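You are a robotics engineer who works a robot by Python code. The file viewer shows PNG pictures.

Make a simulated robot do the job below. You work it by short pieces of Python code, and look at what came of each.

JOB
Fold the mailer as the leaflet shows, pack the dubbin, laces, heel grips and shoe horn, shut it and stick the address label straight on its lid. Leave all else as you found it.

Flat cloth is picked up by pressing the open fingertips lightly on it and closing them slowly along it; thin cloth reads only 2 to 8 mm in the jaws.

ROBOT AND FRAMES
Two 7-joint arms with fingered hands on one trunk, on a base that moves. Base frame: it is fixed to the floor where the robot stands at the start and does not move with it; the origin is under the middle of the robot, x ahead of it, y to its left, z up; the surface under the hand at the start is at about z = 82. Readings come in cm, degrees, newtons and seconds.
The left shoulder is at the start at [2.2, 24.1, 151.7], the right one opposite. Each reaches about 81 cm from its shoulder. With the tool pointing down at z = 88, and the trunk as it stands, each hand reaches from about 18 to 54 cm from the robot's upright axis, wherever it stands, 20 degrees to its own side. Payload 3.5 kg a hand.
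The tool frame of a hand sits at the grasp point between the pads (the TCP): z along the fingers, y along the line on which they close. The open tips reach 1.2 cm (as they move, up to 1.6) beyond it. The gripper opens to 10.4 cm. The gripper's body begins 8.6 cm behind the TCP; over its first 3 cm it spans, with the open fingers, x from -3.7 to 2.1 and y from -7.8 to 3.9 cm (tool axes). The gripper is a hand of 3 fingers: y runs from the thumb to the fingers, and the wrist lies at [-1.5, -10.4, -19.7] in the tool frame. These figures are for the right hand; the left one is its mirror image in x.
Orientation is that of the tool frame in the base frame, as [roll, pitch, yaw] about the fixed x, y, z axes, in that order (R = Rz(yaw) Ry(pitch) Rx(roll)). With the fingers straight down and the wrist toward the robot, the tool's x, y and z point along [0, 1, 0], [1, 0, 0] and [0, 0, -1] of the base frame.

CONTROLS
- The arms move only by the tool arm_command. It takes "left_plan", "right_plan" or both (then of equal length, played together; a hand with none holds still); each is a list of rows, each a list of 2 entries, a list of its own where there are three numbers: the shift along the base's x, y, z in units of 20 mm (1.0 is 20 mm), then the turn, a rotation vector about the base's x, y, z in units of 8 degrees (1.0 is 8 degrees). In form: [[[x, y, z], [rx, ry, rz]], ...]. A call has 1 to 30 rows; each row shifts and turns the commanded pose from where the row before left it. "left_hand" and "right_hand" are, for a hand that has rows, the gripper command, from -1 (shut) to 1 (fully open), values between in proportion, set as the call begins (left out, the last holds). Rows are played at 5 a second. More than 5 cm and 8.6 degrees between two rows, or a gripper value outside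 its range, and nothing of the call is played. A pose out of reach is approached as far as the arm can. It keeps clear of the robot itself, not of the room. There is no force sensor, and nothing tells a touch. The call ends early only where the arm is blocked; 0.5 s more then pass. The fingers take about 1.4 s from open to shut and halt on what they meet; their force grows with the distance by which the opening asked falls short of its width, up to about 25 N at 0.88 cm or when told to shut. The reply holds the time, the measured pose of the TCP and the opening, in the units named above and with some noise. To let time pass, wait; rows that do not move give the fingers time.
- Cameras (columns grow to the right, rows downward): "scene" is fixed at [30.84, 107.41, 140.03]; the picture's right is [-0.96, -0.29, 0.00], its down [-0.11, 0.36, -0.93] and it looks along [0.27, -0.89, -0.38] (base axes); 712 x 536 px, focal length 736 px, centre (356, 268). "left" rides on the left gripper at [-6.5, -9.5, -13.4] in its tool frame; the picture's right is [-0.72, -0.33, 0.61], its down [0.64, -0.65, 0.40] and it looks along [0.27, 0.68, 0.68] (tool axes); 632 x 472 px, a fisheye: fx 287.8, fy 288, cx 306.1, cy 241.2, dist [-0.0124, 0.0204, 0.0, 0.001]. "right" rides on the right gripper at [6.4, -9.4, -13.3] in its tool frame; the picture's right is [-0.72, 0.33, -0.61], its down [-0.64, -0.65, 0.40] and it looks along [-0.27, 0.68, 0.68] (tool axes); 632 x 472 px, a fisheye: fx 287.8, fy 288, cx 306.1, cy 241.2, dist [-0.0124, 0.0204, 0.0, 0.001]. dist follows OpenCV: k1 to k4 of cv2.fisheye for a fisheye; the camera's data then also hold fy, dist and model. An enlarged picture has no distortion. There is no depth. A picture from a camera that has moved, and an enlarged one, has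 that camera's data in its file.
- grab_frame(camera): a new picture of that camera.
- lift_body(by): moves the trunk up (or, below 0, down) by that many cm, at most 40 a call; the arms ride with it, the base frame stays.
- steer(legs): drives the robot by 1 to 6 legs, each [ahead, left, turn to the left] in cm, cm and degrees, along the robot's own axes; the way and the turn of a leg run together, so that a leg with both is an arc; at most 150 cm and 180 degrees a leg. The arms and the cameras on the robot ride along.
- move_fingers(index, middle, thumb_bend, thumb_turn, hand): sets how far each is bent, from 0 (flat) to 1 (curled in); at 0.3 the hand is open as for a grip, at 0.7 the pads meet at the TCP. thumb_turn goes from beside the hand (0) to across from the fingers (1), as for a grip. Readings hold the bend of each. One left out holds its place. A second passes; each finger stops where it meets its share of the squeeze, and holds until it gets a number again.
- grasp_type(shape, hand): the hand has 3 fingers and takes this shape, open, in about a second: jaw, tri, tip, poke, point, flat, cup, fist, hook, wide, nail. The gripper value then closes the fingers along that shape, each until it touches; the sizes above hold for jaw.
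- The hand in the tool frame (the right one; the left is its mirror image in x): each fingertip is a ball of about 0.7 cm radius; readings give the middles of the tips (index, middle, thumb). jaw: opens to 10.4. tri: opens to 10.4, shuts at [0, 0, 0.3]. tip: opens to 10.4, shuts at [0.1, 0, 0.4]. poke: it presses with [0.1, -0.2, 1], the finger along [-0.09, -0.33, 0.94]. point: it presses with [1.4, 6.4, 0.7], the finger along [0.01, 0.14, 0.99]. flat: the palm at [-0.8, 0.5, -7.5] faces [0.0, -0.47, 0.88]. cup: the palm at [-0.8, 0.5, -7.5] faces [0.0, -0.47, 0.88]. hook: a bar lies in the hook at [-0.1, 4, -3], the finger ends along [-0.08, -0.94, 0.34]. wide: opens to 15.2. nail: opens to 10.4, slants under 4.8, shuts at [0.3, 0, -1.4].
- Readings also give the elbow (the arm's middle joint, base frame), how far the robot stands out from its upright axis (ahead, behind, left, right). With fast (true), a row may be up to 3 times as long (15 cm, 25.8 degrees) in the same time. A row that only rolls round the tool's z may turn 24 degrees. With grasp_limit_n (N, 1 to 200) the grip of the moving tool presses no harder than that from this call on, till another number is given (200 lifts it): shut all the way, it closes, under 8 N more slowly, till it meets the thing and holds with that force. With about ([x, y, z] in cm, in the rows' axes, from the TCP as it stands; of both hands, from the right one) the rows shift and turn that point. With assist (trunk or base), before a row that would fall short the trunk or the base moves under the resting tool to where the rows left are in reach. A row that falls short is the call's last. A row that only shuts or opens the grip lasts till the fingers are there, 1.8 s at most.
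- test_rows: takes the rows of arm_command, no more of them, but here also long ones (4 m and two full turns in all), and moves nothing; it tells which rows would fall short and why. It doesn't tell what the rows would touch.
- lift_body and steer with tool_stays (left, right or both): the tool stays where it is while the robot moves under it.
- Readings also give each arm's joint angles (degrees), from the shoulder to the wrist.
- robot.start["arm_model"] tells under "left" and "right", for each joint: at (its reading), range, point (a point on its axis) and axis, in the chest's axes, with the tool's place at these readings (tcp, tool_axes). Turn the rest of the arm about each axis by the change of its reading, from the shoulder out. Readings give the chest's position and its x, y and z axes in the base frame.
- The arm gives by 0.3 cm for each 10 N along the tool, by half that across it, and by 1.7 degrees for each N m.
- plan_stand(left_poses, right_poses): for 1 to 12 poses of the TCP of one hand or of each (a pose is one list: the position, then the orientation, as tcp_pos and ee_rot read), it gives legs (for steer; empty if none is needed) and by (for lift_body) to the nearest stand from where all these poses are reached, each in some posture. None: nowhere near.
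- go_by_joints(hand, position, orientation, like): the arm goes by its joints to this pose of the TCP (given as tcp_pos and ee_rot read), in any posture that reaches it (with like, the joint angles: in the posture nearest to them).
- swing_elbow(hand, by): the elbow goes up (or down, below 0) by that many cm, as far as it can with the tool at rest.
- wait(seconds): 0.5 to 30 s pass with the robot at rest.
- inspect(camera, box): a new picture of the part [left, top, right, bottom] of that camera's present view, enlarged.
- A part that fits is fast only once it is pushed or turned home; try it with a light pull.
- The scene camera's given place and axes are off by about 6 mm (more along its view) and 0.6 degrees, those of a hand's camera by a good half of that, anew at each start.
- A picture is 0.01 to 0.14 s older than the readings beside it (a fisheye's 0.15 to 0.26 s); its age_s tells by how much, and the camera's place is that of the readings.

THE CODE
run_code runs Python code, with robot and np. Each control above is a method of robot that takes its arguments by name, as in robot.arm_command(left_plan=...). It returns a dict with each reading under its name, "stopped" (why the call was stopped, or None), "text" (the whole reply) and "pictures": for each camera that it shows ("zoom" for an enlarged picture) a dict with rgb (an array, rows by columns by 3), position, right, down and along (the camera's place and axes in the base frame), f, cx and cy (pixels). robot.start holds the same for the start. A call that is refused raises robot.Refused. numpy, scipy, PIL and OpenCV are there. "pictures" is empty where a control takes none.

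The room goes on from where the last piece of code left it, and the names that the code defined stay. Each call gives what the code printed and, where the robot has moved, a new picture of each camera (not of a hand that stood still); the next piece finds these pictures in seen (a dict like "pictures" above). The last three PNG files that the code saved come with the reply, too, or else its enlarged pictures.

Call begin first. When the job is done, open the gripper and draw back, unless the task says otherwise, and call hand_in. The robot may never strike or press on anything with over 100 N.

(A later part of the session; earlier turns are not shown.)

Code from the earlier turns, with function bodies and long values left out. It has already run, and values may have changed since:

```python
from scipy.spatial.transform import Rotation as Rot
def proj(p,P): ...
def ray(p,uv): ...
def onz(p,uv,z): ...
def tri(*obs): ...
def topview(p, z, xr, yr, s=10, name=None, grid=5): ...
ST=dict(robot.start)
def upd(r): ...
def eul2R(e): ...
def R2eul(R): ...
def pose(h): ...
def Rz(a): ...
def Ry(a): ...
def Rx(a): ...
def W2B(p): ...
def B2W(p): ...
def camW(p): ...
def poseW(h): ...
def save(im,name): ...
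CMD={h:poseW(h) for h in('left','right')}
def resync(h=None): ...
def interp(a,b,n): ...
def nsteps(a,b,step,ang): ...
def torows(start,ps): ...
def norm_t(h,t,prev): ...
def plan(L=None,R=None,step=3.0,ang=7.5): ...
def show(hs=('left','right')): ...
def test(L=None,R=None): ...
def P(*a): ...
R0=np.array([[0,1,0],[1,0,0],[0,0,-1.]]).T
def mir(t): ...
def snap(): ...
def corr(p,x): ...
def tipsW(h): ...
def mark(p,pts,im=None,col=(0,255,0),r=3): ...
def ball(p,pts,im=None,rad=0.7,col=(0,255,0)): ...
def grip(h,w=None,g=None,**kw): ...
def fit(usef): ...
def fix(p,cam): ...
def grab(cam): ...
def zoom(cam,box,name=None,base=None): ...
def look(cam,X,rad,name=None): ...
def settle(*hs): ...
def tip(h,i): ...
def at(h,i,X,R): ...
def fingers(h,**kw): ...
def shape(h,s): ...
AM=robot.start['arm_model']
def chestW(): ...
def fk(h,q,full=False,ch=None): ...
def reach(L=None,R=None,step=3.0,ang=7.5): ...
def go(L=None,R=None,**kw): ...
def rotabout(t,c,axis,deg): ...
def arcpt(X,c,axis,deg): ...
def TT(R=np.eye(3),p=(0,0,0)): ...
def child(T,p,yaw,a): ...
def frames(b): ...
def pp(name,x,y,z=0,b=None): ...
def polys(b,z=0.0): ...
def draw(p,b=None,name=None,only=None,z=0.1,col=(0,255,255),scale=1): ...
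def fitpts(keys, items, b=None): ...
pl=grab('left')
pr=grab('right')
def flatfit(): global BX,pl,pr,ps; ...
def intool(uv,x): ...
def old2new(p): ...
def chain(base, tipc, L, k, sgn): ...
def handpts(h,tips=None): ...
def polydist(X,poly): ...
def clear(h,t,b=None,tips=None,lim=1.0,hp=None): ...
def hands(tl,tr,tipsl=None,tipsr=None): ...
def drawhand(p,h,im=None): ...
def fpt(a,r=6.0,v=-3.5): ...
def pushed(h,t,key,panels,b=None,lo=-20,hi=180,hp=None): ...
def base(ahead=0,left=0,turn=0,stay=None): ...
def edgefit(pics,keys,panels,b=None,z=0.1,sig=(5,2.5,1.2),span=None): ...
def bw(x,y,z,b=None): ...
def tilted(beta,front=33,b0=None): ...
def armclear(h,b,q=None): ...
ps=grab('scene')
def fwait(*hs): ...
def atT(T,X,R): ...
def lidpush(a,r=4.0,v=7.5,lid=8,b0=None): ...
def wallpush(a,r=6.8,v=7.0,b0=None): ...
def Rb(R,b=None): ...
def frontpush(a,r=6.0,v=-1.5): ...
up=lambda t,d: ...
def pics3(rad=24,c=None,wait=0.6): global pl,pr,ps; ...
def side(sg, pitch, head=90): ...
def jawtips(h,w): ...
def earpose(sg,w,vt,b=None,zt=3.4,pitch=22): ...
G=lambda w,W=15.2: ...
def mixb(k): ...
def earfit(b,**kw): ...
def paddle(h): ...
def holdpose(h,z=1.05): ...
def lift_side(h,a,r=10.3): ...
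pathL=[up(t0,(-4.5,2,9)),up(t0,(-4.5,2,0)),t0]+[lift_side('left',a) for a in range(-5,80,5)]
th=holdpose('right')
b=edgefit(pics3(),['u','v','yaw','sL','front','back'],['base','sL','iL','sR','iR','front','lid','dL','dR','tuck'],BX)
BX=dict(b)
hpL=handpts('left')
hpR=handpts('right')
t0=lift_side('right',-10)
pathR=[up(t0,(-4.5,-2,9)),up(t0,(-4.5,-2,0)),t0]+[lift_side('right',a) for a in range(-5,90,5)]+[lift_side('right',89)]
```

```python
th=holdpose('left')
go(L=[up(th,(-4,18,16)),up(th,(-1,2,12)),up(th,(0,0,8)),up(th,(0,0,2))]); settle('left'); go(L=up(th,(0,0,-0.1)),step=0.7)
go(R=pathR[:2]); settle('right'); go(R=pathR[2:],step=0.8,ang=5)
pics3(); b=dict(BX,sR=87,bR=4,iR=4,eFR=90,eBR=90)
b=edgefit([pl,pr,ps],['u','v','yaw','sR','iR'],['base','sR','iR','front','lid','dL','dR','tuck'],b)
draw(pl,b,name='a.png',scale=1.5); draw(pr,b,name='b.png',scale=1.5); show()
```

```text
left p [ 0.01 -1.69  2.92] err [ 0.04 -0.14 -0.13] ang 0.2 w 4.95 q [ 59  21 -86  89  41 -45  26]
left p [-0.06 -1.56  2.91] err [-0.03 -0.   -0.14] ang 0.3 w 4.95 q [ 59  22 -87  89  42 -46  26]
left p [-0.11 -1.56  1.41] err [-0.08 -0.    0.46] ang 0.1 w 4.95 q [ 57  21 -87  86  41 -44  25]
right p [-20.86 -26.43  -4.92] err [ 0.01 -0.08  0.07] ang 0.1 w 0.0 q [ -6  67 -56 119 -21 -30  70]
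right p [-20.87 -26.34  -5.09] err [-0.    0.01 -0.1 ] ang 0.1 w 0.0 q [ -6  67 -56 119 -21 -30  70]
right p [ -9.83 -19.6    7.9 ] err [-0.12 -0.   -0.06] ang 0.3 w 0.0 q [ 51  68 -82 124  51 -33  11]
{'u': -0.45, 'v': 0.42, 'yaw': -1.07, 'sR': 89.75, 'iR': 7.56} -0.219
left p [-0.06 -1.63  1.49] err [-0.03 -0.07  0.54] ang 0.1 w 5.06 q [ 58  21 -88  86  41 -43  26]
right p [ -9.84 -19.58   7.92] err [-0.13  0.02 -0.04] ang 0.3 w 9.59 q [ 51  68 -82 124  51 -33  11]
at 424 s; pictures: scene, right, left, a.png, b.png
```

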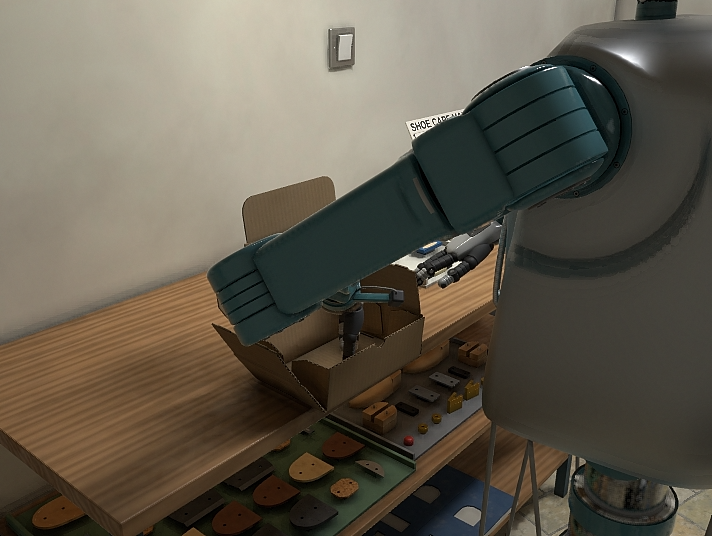

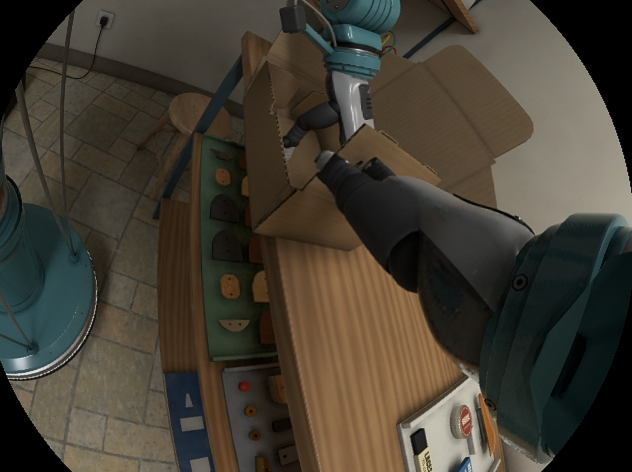

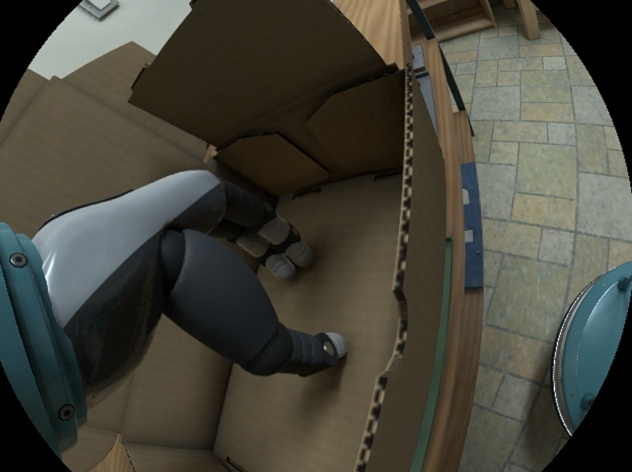

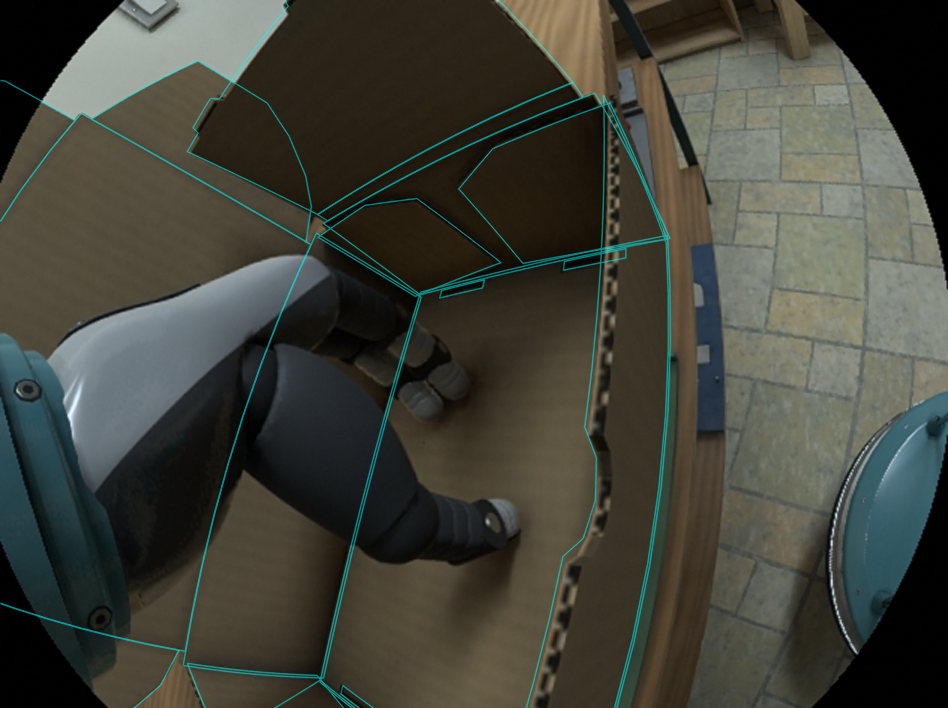

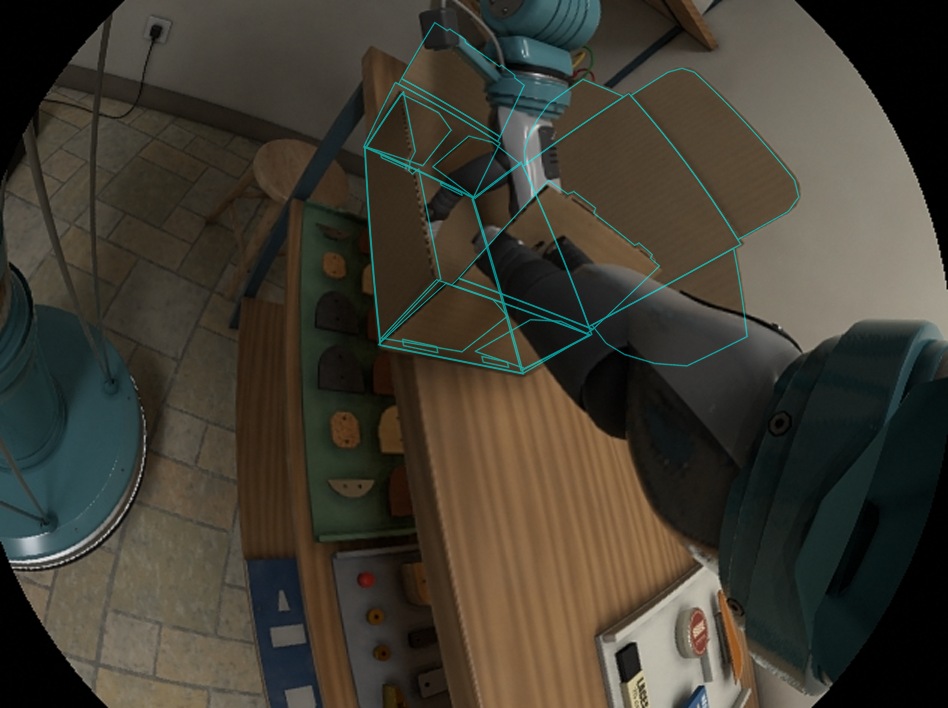

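```python
BX=dict(b,sR=56,bR=0,iR=0,eFR=82,eBR=82)
go(R=[lift_side('right',a) for a in(75,60,45,35)],step=1.2); go(R=[up(CMD['right'],(-6,-8,2)),(P(-8,-32,14),Rz(60)@R0)])
go(L=[up(CMD['left'],(0,0,2)),up(CMD['left'],(-1,2,15)),(P(-6,30,17),Rz(-60)@R0)],step=2)
shape('right','jaw'); grip('left',6.2); grip('right',6.2); fwait('left','right')
KS=['base','sL','iL','sR','iR','front','lid','dL','dR','tuck']
b=edgefit(pics3(),['u','v','yaw','sL','sR','front','back'],KS,BX); BX=dict(b); draw(pl,b,name='a.png',scale=1.5); draw(pr,b,name='b.png',scale=1.5)
def rollstate(ts,rho,b=None): return dict(b or BX,sL=ts,sR=ts,bL=rho/2,iL=rho/2,bR=rho/2,iR=rho/2,eFL=90,eFR=90,eBL=90,eBR=90)
def rollpose(sg,ts,rho,p,w,r=5.0,b=None):
    h='left' if sg>0 else 'right'; bb=rollstate(ts,rho,b); R=Rb(Rz(-sg*90)@Ry(-p)@R0,bb); T=jawtips(h,w)
    return atT((T[0]+T[1])/2*np.array([0,1,1])+P(0,0,0),pp('iL' if sg>0 else 'iR',r,0,-0.88,bb),R)
SEQ=[(48,0,62),(60,4,60),(75,12,55),(90,22,48),(90,35,43),(90,50,37),(90,65,31),(90,80,25),(90,95,19),(90,110,13)]
for ts,rho,p in SEQ:
    tl=rollpose(1,ts,rho,p,6.2); tr=rollpose(-1,ts,rho,p,6.2); bb=rollstate(ts,rho)
    th=jawtips('left',6.2)[2]@tl[1].T+tl[0]
    print(ts,rho,tl[0],'thumb s,z',(th-bw(0,11.27,0))[1:],clear('left',tl,bb,tips=jawtips('left',6.2),lim=0.8),hands(tl,tr))
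print(reach(L=[rollpose(1,*s,6.2) for s in SEQ],R=[rollpose(-1,*s,6.2) for s in SEQ]))
```

```text
right p [-11.59 -26.65   2.73] err [-0.04  0.17 -0.17] ang 0.3 w 0.0 q [ 41  75 -82 117  46 -19  10]
right p [ -7.99 -31.91  13.92] err [ 0.01  0.09 -0.08] ang 0.5 w 0.0 q [ 57  83 -74 115 100 -41 -39]
left p [-6.25 30.22 17.17] err [-0.25  0.22  0.17] ang 0.3 w 5.08 q [ 65  81 -76 116 100 -46 -35]
right [[0.59, 5.66, 0.41], [-1.1, 6.38, 0.38], [0.88, -5.25, 0.34]] [0.32, 0.27, 0.32, 0.89]
left w 5.94 tips [[-0.56, 3.71, 0.42], [1.06, 3.82, 0.39], [0.02, -3.94, 0.33]] bend [0.46, 0.47, 0.49, 0.99]
right w 6.07 tips [[0.59, 3.65, 0.43], [-1.11, 3.77, 0.4], [-0.07, -3.59, 0.28]] bend [0.47, 0.46, 0.47, 1.0]
left [[-0.56, 3.71, 0.42], [1.06, 3.82, 0.39], [0.02, -3.94, 0.33]] [0.46, 0.47, 0.49, 0.99]
right [[0.63, 3.78, 0.34], [-1.11, 3.77, 0.4], [0.0, -3.84, 0.27]] [0.46, 0.46, 0.46, 1.0]
{'u': -0.31, 'v': 0.6, 'yaw': -1.19, 'sL': 56.44, 'sR': 56.9, 'front': 83.99, 'back': 82.54} -0.338
48 0 [ 0.16 23.34  6.05] thumb s,z [13.02  2.55] {'iL': ('m2', -0.5)} ('m3', 'm3', 39.8)
60 4 [ 0.11 21.06  8.1 ] thumb s,z [10.87  4.66] {'iL': ('m2', -0.1)} ('m3', 'm3', 35.0)
75 12 [ 0.04 17.51  9.95] thumb s,z [7.61 6.67] {'iL': ('m3', -0.0)} ('m3', 'm3', 27.4)
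90 22 [-0.04 13.52 10.54] thumb s,z [4.   7.52] {'iL': ('m3', -0.0)} ('m3', 'm3', 18.8)
90 35 [-0.06 12.57 10.42] thumb s,z [3.31 7.61] {'iL': ('m3', -0.0)} ('m3', 'm3', 16.5)
90 50 [-0.08 11.6  10.  ] thumb s,z [2.62 7.49] {'iL': ('m3', -0.0)} ('m2', 'm2', 14.0)
90 65 [-0.1  10.82  9.34] thumb s,z [2.09 7.14] {'iL': ('m3', -0.0)} ('m2', 'm2', 11.7)
90 80 [-0.11 10.3   8.48] thumb s,z [1.78 6.62] {'iL': ('m3', -0.0)} ('m2', 'm2', 10.0)
90 95 [-0.11 10.06  7.52] thumb s,z [1.72 6.02] {'iL': ('m3', -0.0)} ('m2', 'm2', 9.0)
90 110 [-0.11 10.14  6.52] thumb s,z [1.93 5.4 ] {'iL': ('m3', -0.0)} ('m2', 'm2', 8.6)
left hand would fall short: row 9, 10 (row 9: the arm is stretched; short by 0.5 cm and 2.0 degrees; another posture of the arm reaches the last pose; with assist the robot looks for a place from which the rows are in reach)
right hand would fall short: row 10 (row 10: the arm is stretched; short by 1.3 cm and 6.0 degrees; another posture of the arm reaches the last pose; with assist the robot looks for a place from which the rows are in reach)
left fingertips at the last pose, as now bent (base frame): [[65.4, 16.4, 89.1], [67.0, 15.7, 89.2], [69.0, 23.0, 87.4]]
right fingertips at the last pose, as now bent (base frame): [[60.8, 5.7, 88.9], [62.4, 5.0, 88.9], [58.4, -1.4, 87.3]]
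at 439 s; pictures: scene, right, left, a.png, b.png
```

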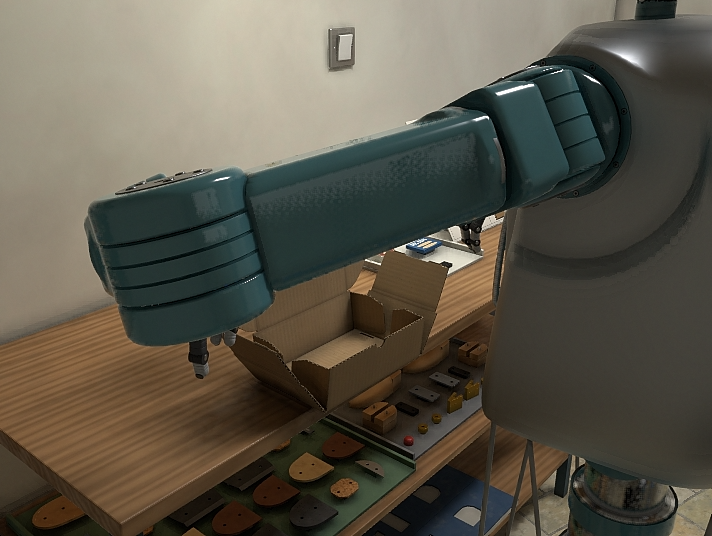

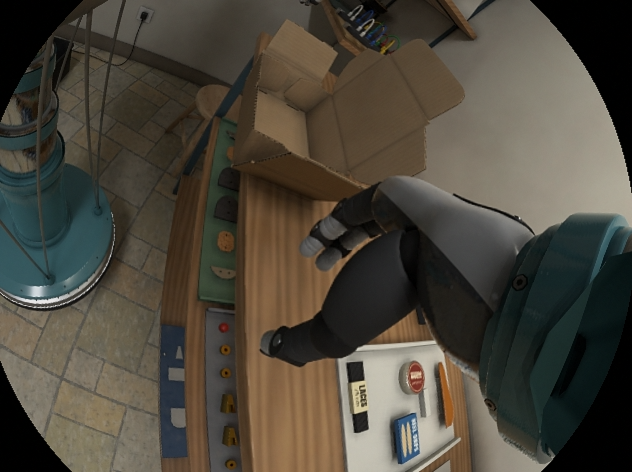

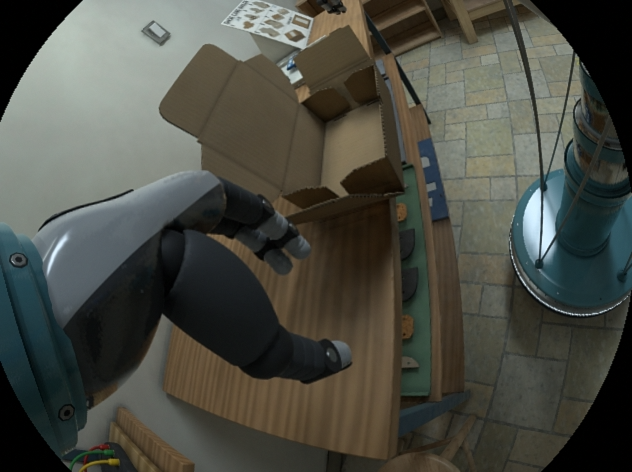

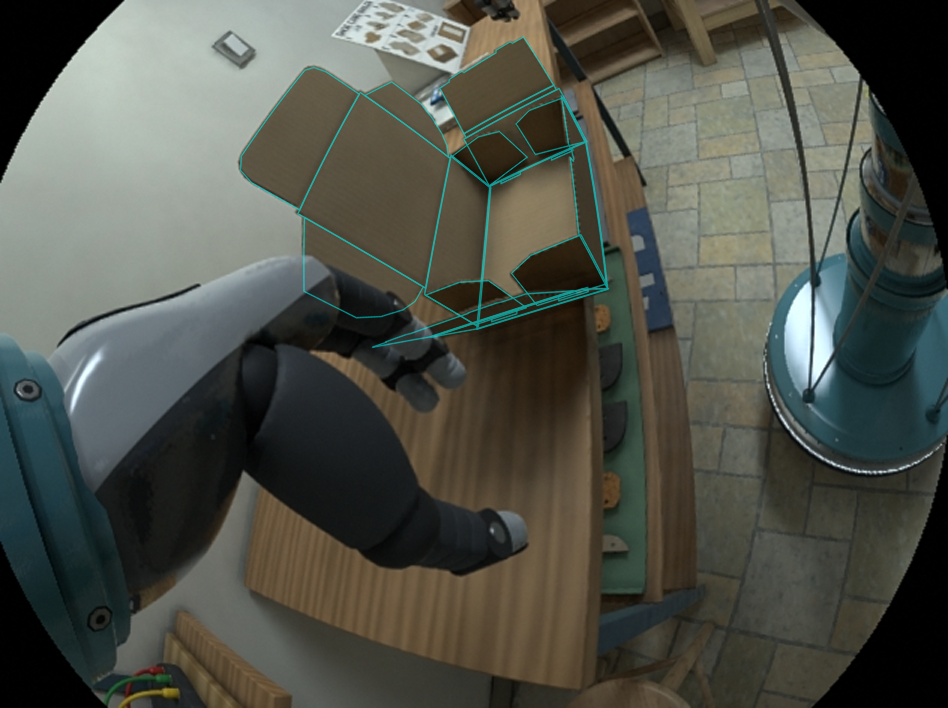

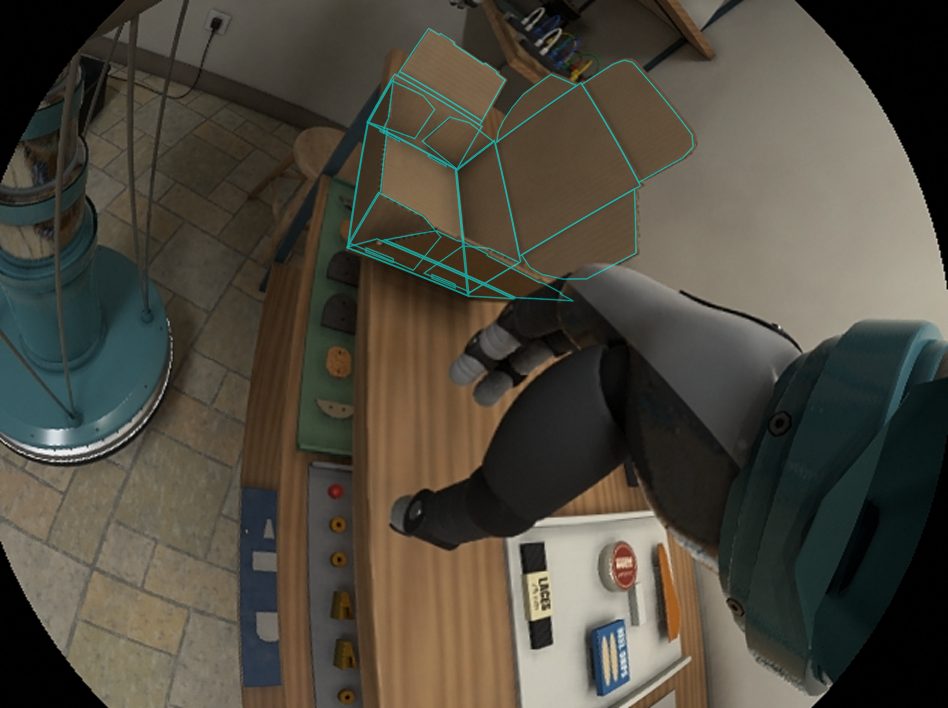

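```python
def rollpose(sg,ts,rho,p,w,r=5.0,b=None,head=90):
    h='left' if sg>0 else 'right'; bb=rollstate(ts,rho,b); R=Rb(Rz(-sg*head)@Ry(-p)@R0,bb); T=jawtips(h,w)
    return atT((T[0]+T[1])/2*np.array([0,1,1]),pp('iL' if sg>0 else 'iR',r,0,-0.88,bb),R)
SEQ=[(44,0,45),(60,4,45),(75,12,45),(90,22,43),(90,35,40),(90,50,36),(90,65,31),(90,80,25),(90,95,19),(90,110,13)]
END=[(90,135,4,4.2),(90,160,0,2.5),(90,180,0,0.8)]
for head in(90,84,78):
    L=[rollpose(1,*s,6.2,head=head) for s in SEQ]+[rollpose(1,*s,head=head) for s in END]; R=[rollpose(-1,*s,6.2,head=head) for s in SEQ]+[rollpose(-1,*s,head=head) for s in END]
    print(head,reach(L=[up(L[0],(0,5,3))]+L,R=[up(R[0],(0,-5,3))]+R).split('left fingertips')[0])
def ik(h,t,q0,ch=None,it=60):
    q=np.array(q0,float); rg=np.array(AM[h]['range'])
    for _ in range(it):
        X,R,pts,ax=fk(h,q,True,ch); e=np.concatenate([t[0]-X,20*Rot.from_matrix(t[1]@R.T).as_rotvec()])
        if np.linalg.norm(e)<0.02: break
        J=np.vstack([np.cross(ax,X-pts).T,20*ax.T]); dq=J.T@np.linalg.solve(J@J.T+1.0*np.eye(6),e)
        q=np.clip(q+np.degrees(dq)*min(1,0.25/abs(dq).max()),rg[:,0],rg[:,1])
    return q,np.linalg.norm(e),pts
q=ST['left_joint angles']
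for t in [rollpose(1,*s,6.2) for s in SEQ]+[rollpose(1,*s) for s in END]:
    q,e,pts=ik('left',t,q); print(q.round(),round(e,2),'elbow',pts[3],'wrist',pts[5])
```

```text
90 left hand would fall short: row 8 (row 8: the arm is stretched; short by 0.4 cm and 2.0 degrees; another posture of the arm reaches the last pose; with assist the robot looks for a place from which the rows are in reach)

84 every row is in reach

78 every row is in reach

[  55.   26.  -68.    7.  152. -104. -128.] 0.43 elbow [-19.31  36.21  28.81] wrist [ 1.72 45.92 13.09]
[  74.  -23.  -81.    2.  142. -115. -172.] 48.04 elbow [-15.78   9.37  37.33] wrist [ 8.96  0.15 28.05]
[  76.  -23.  -79.    2.  146. -115. -172.] 46.14 elbow [-15.58   9.38  37.93] wrist [ 9.33  0.15 29.11]
[  76.  -23.  -79.    2.  149. -115. -172.] 43.78 elbow [-15.59   9.38  37.89] wrist [ 9.31  0.15 29.04]
[  73.  -23.  -81.    2.  150. -115. -172.] 42.62 elbow [-16.07   9.37  36.54] wrist [ 8.38  0.15 26.5 ]
[  69.  -23.  -83.    2.  151. -115. -172.] 41.65 elbow [-16.69   9.35  35.04] wrist [ 7.17  0.14 23.69]
[  65.  -23.  -86.    2.  151. -115. -172.] 41.05 elbow [-17.58   9.34  33.27] wrist [ 5.49  0.14 20.37]
[  61.  -23.  -89.    2.  150. -115. -172.] 41.15 elbow [-18.8    9.34  31.24] wrist [ 3.19  0.14 16.56]
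[  55.  -23.  -93.    2.  148. -115. -172.] 42.24 elbow [-20.36   9.34  29.12] wrist [ 0.26  0.15 12.57]
[  49.  -23.  -97.    2.  145. -115. -172.] 44.75 elbow [-22.57   9.36  26.71] wrist [-3.9   0.16  8.  ]
[  34.  -23. -104.    2.  138. -115. -172.] 52.95 elbow [-28.1    9.43  22.6 ] wrist [-14.32   0.2    0.05]
[ -57.  -23. -147.    2.   89. -115. -172.] 115.47 elbow [-65.03  10.56  33.14] wrist [-86.09   0.68  17.57]
[ -66.  -23. -147.    2.    7.  115.  -62.] 106.24 elbow [-67.38  10.62  39.08] wrist [-91.45   0.72  28.8 ]
at 439 s; pictures: scene
```

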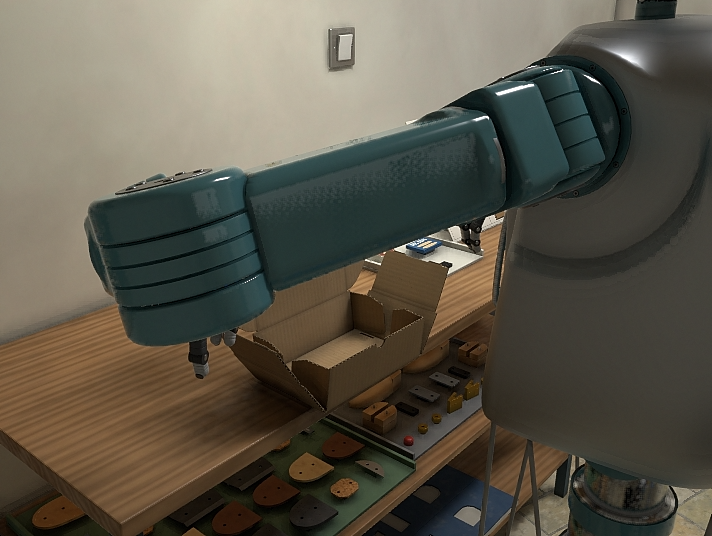

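```python
base(4.5,0.5,0,'both')
SEQ=[(44,0,45,74),(60,4,45,76),(75,12,45,80),(90,22,43,84),(90,35,40,86),(90,50,36,88),(90,65,31,88),(90,80,25,89),(90,95,19,90),(90,110,13,90)]
mk=lambda sg,s,w=6.2,b=None:rollpose(sg,*s[:3],w,head=s[3],b=b)
L=[mk(1,s) for s in SEQ]+[rollpose(1,*s) for s in END]; R=[mk(-1,s) for s in SEQ]+[rollpose(-1,*s) for s in END]
print(reach(L=[up(L[0],(0,5,3))]+L,R=[up(R[0],(0,-5,3))]+R).split('left fingertips')[0])
go(L=[up(L[0],(-2,6,6)),up(L[0],(0,2,0))],R=[up(R[0],(-2,-6,6)),up(R[0],(0,-2,0))]); settle('left','right')
go(L=L[:5],R=R[:5],step=0.7,ang=4)
b=edgefit(pics3(),['u','v','yaw','sL','sR','iL','iR'],KS,rollstate(90,35)); draw(pl,b,name='a.png',scale=1.5); draw(pr,b,name='b.png',scale=1.5); draw(ps,b,name='c.png')
```

```text
robot [-41.32   0.08] -0.1999999999999993
every row is in reach

left p [-0.87 26.7   6.01] err [-0.24  0.01 -0.13] ang 0.4 w 5.96 q [  20   51  -37   67  149  -70 -116]
right p [ -1.5  -25.58   6.16] err [ 0.13 -0.12  0.02] ang 0.1 w 6.22 q [  14   50  -31   72  147  -67 -114]
left p [-0.54 26.71  6.2 ] err [0.09 0.02 0.06] ang 0.2 w 5.96 q [  20   50  -37   66  149  -71 -116]
right p [ -1.83 -25.3    6.2 ] err [-0.2   0.16  0.06] ang 0.1 w 6.22 q [  13   50  -29   73  145  -67 -113]
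left p [-0.12 12.64 10.79] err [ 0.16 -0.05  0.21] ang 0.5 w 6.08 q [ 29  43 -43  85 130 -60 -94]
right p [ -0.99 -11.48  10.45] err [-0.2  -0.   -0.13] ang 0.2 w 6.22 q [ 24  43 -39  90 126 -56 -91]
{'u': -0.42, 'v': 0.57, 'yaw': -1.84, 'sL': 85.19, 'sR': 89.08, 'iL': 22.69, 'iR': 18.6} -0.152
at 450 s; pictures: scene, right, left, a.png, b.png, c.png
```

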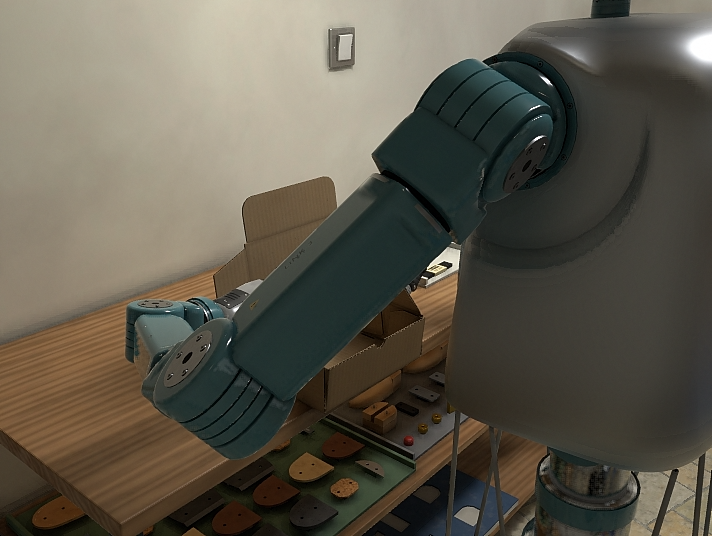

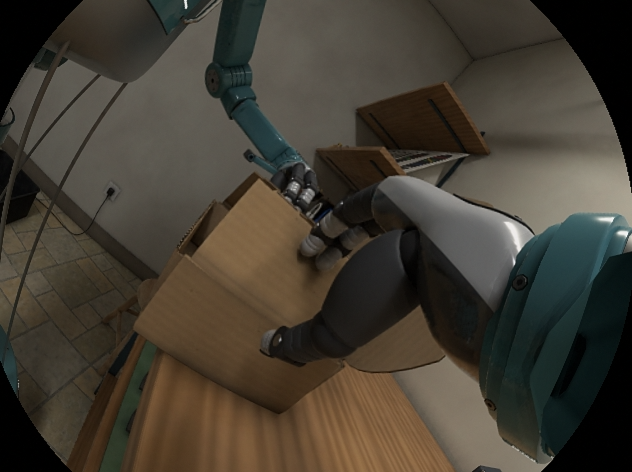

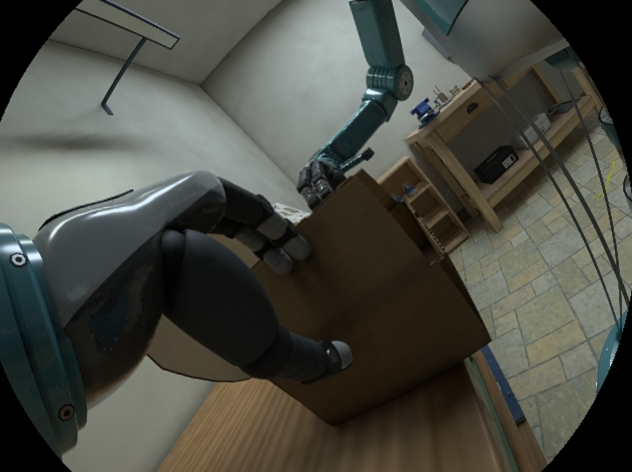

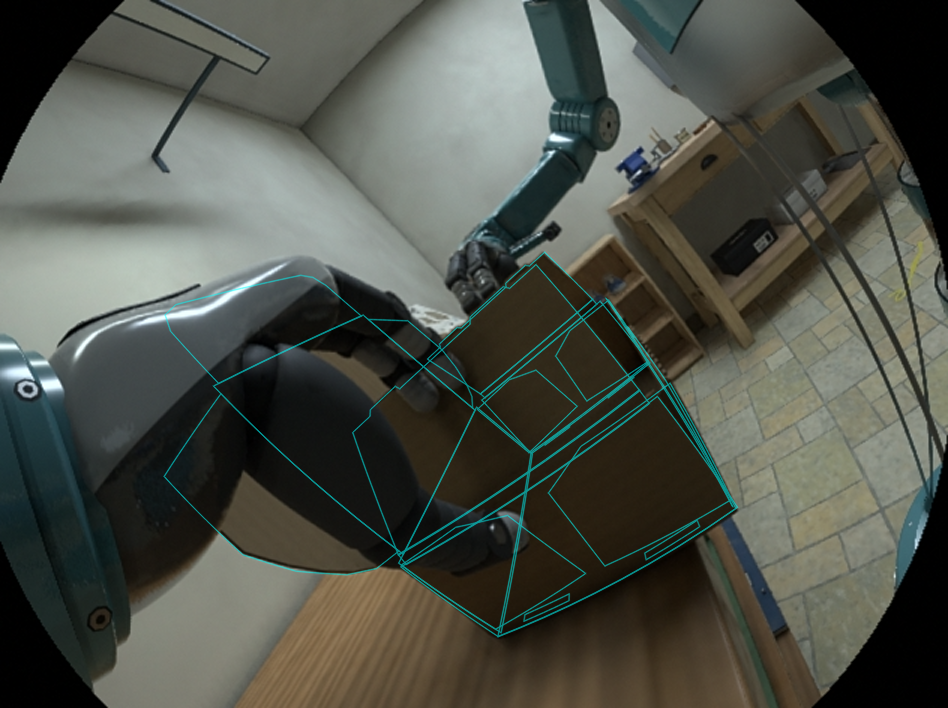

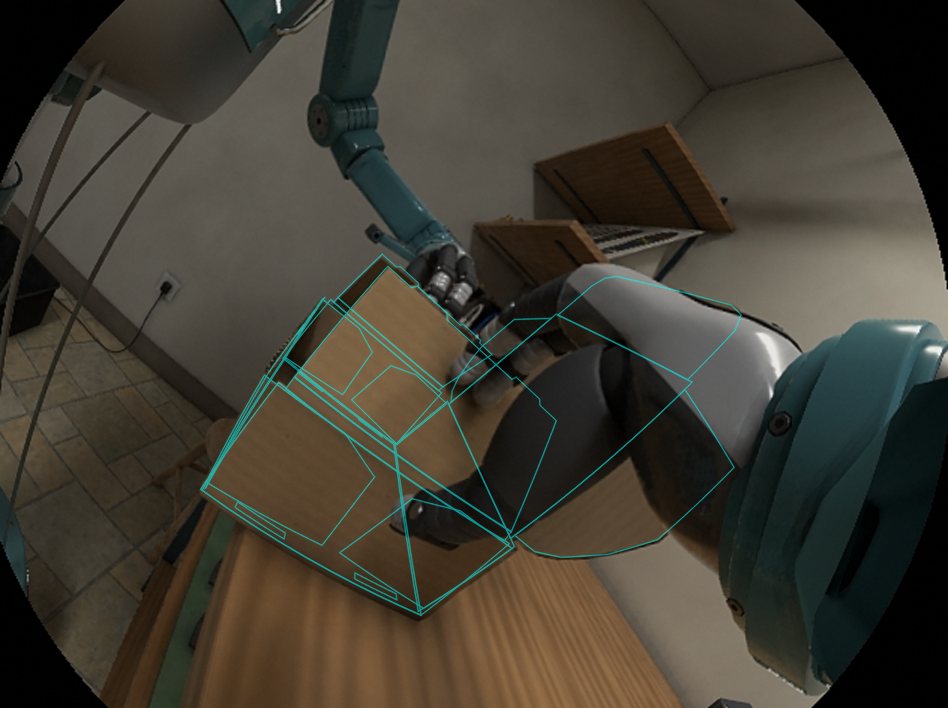

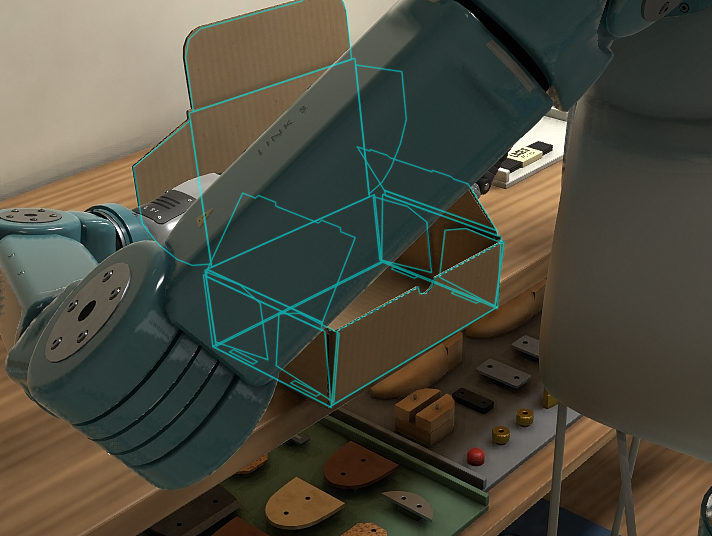

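```python
BX=dict(BX,u=b['u'],v=b['v'],yaw=-1.5)
go(L=[mk(1,s) for s in SEQ[5:]],R=[mk(-1,s) for s in SEQ[5:]],step=0.5,ang=3)
b=edgefit(pics3(),['u','v','yaw','sL','sR','iL','iR'],KS,rollstate(90,110)); draw(pl,b,name='a.png',scale=1.5); draw(pr,b,name='b.png',scale=1.5); save(ps['rgb'],'c.png'); print(tipsW('left'),tipsW('right'))
```

```text
left p [0.04 9.99 6.66] err [ 0.21 -0.12  0.14] ang 0.6 w 6.23 q [ 46  41 -63  92 100 -53 -66]
right p [-0.84 -8.87  6.62] err [-0.17  0.1   0.1 ] ang 0.2 w 6.22 q [ 42  41 -59  95  94 -52 -60]
{'u': -0.52, 'v': 0.61, 'yaw': -2.22, 'sL': 91.08, 'sR': 87.9, 'iL': 49.16, 'iR': 54.46} -0.167
[[-0.59  6.29  7.1 ]
 [ 1.17  6.06  7.21]
 [ 0.16 13.76  5.44]] [[ -1.39  -5.11   7.12]
 [  0.35  -5.09   7.12]
 [ -0.97 -12.62   5.45]]
at 454 s; pictures: scene, right, left, a.png, b.png, c.png
```

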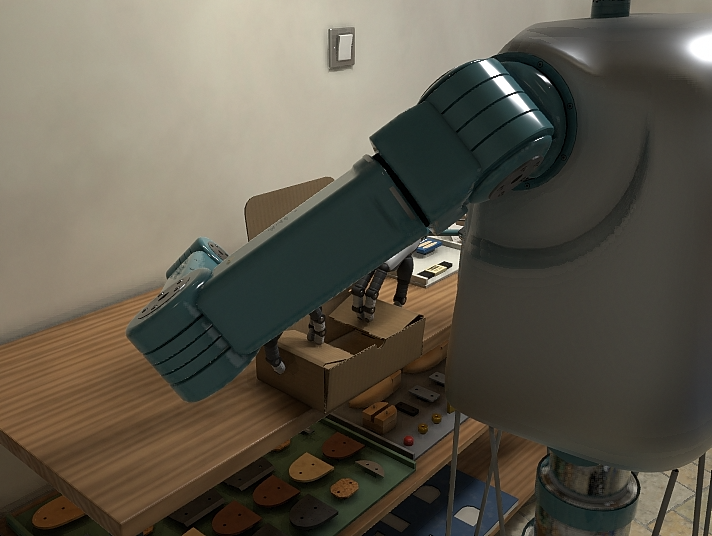

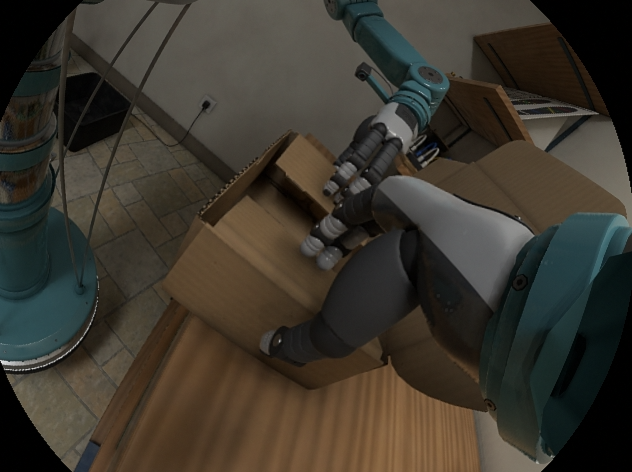

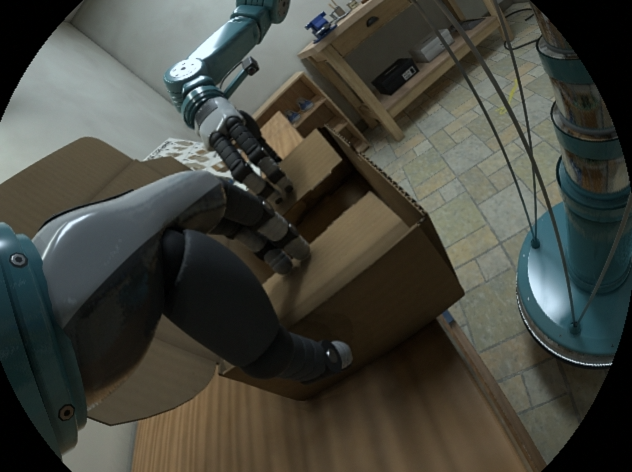

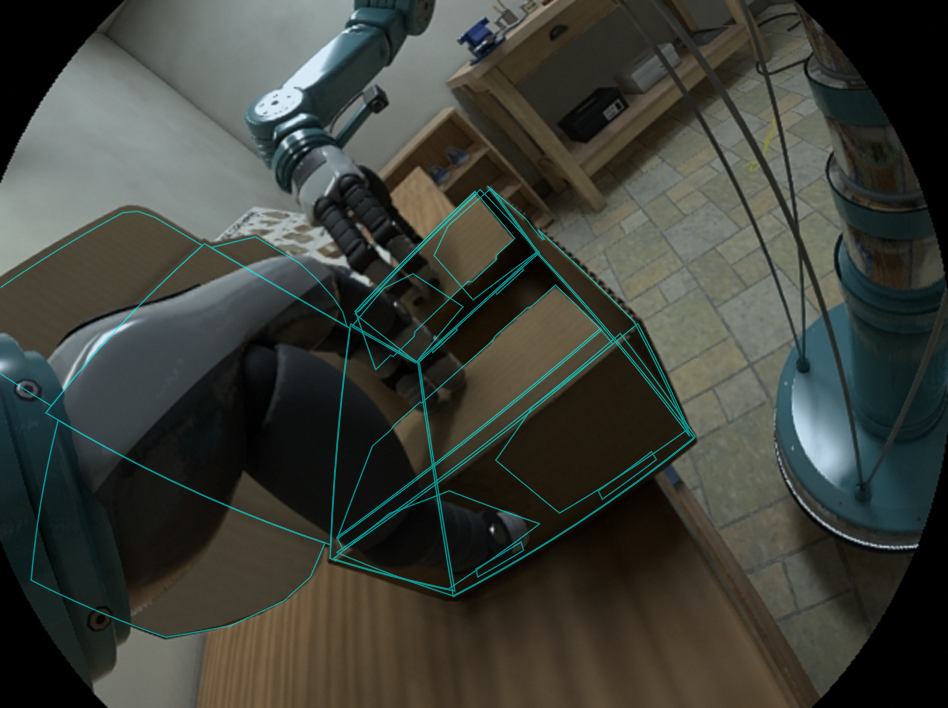

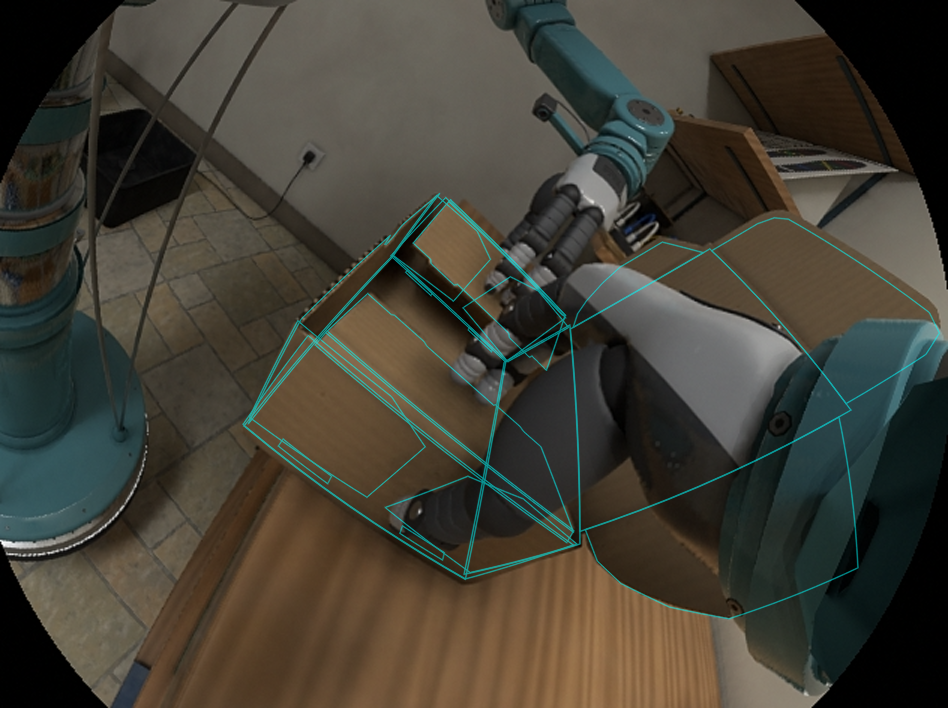

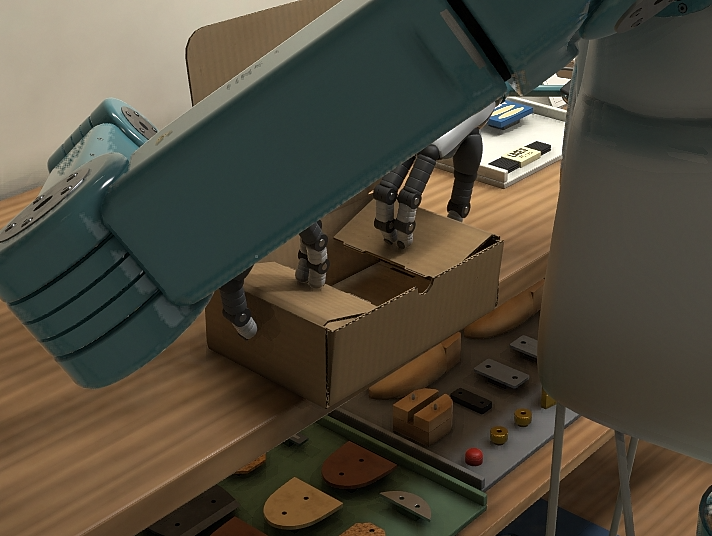

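```python
BX=dict(BX,u=-0.5,v=0.6,yaw=-1.8)
G10=lambda w:G(w,10.4)
for rho,p,w in[(122,9,5.4),(134,5,4.5),(145,2,3.6),(156,0,2.7)]:
    tl=rollpose(1,90,rho,p,w); tr=rollpose(-1,90,rho,p,w)
    print(rho,tl[0],(jawtips('left',w)[2]@tl[1].T+tl[0]-bw(0,11.27,0))[1:],clear('left',tl,rollstate(90,rho),tips=jawtips('left',w),lim=1))
    go(L=tl,R=tr,gl=G10(w),gr=G10(w),step=0.4,ang=2,quiet=True); upd(robot.wait(seconds=0.8)); print(w,ST['left_width'],ST['right_width'])
b=edgefit(pics3(),['u','v','yaw','sL','sR','front','back'],KS,rollstate(90,156)); draw(pl,b,name='a.png',scale=1.5); draw(pr,b,name='b.png',scale=1.5); look('scene',P(0,0,4),14,'c.png'); print(tipsW('left'),tipsW('right')); show()
```

```text
122 [-0.2  10.03  5.78] [1.5  4.97] {'sL': ('t3', 0.6), 'iL': ('m3', -0.0)}
5.4 5.32 5.42
134 [-0.2  10.05  5.06] [1.12 4.53] {'eFL': ('t3', 0.8), 'eBL': ('t3', 0.8), 'sL': ('t3', 0.2), 'iL': ('m3', -0.0)}
4.5 4.07 4.15
145 [-0.2  10.19  4.43] [0.83 4.06] {'eFL': ('t3', 0.5), 'eBL': ('t3', 0.5), 'sL': ('t3', -0.1), 'bL': ('t2', 0.7), 'iL': ('m3', 0.0)}
3.6 3.64 3.45
156 [-0.19 10.46  3.84] [0.67 3.56] {'eFL': ('t3', 0.3), 'eBL': ('t3', 0.4), 'sL': ('t3', -0.2), 'bL': ('t2', 0.7), 'iL': ('m3', 0.0)}
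2.7 3.01 2.83
{'u': -0.53, 'v': 0.86, 'yaw': -2.03, 'sL': 89.26, 'sR': 91.45, 'front': 84.45, 'back': 85.13} -0.169
[[-0.74  8.67  3.58]
 [ 0.97  8.45  3.57]
 [ 0.04 12.51  3.69]] [[ -1.56  -7.31   3.52]
 [  0.2   -7.31   3.44]
 [ -1.03 -11.4    3.58]]
left p [-0.04 10.56  3.86] err [0.15 0.1  0.02] ang 0.2 w 2.93 q [ 51  38 -70  92  85 -56 -52]
right p [-0.95 -9.21  3.84] err [-0.14  0.05 -0.  ] ang 0.1 w 2.79 q [ 46  37 -66  95  78 -56 -46]
at 462 s; pictures: scene, right, left, a.png, b.png, c.png
```

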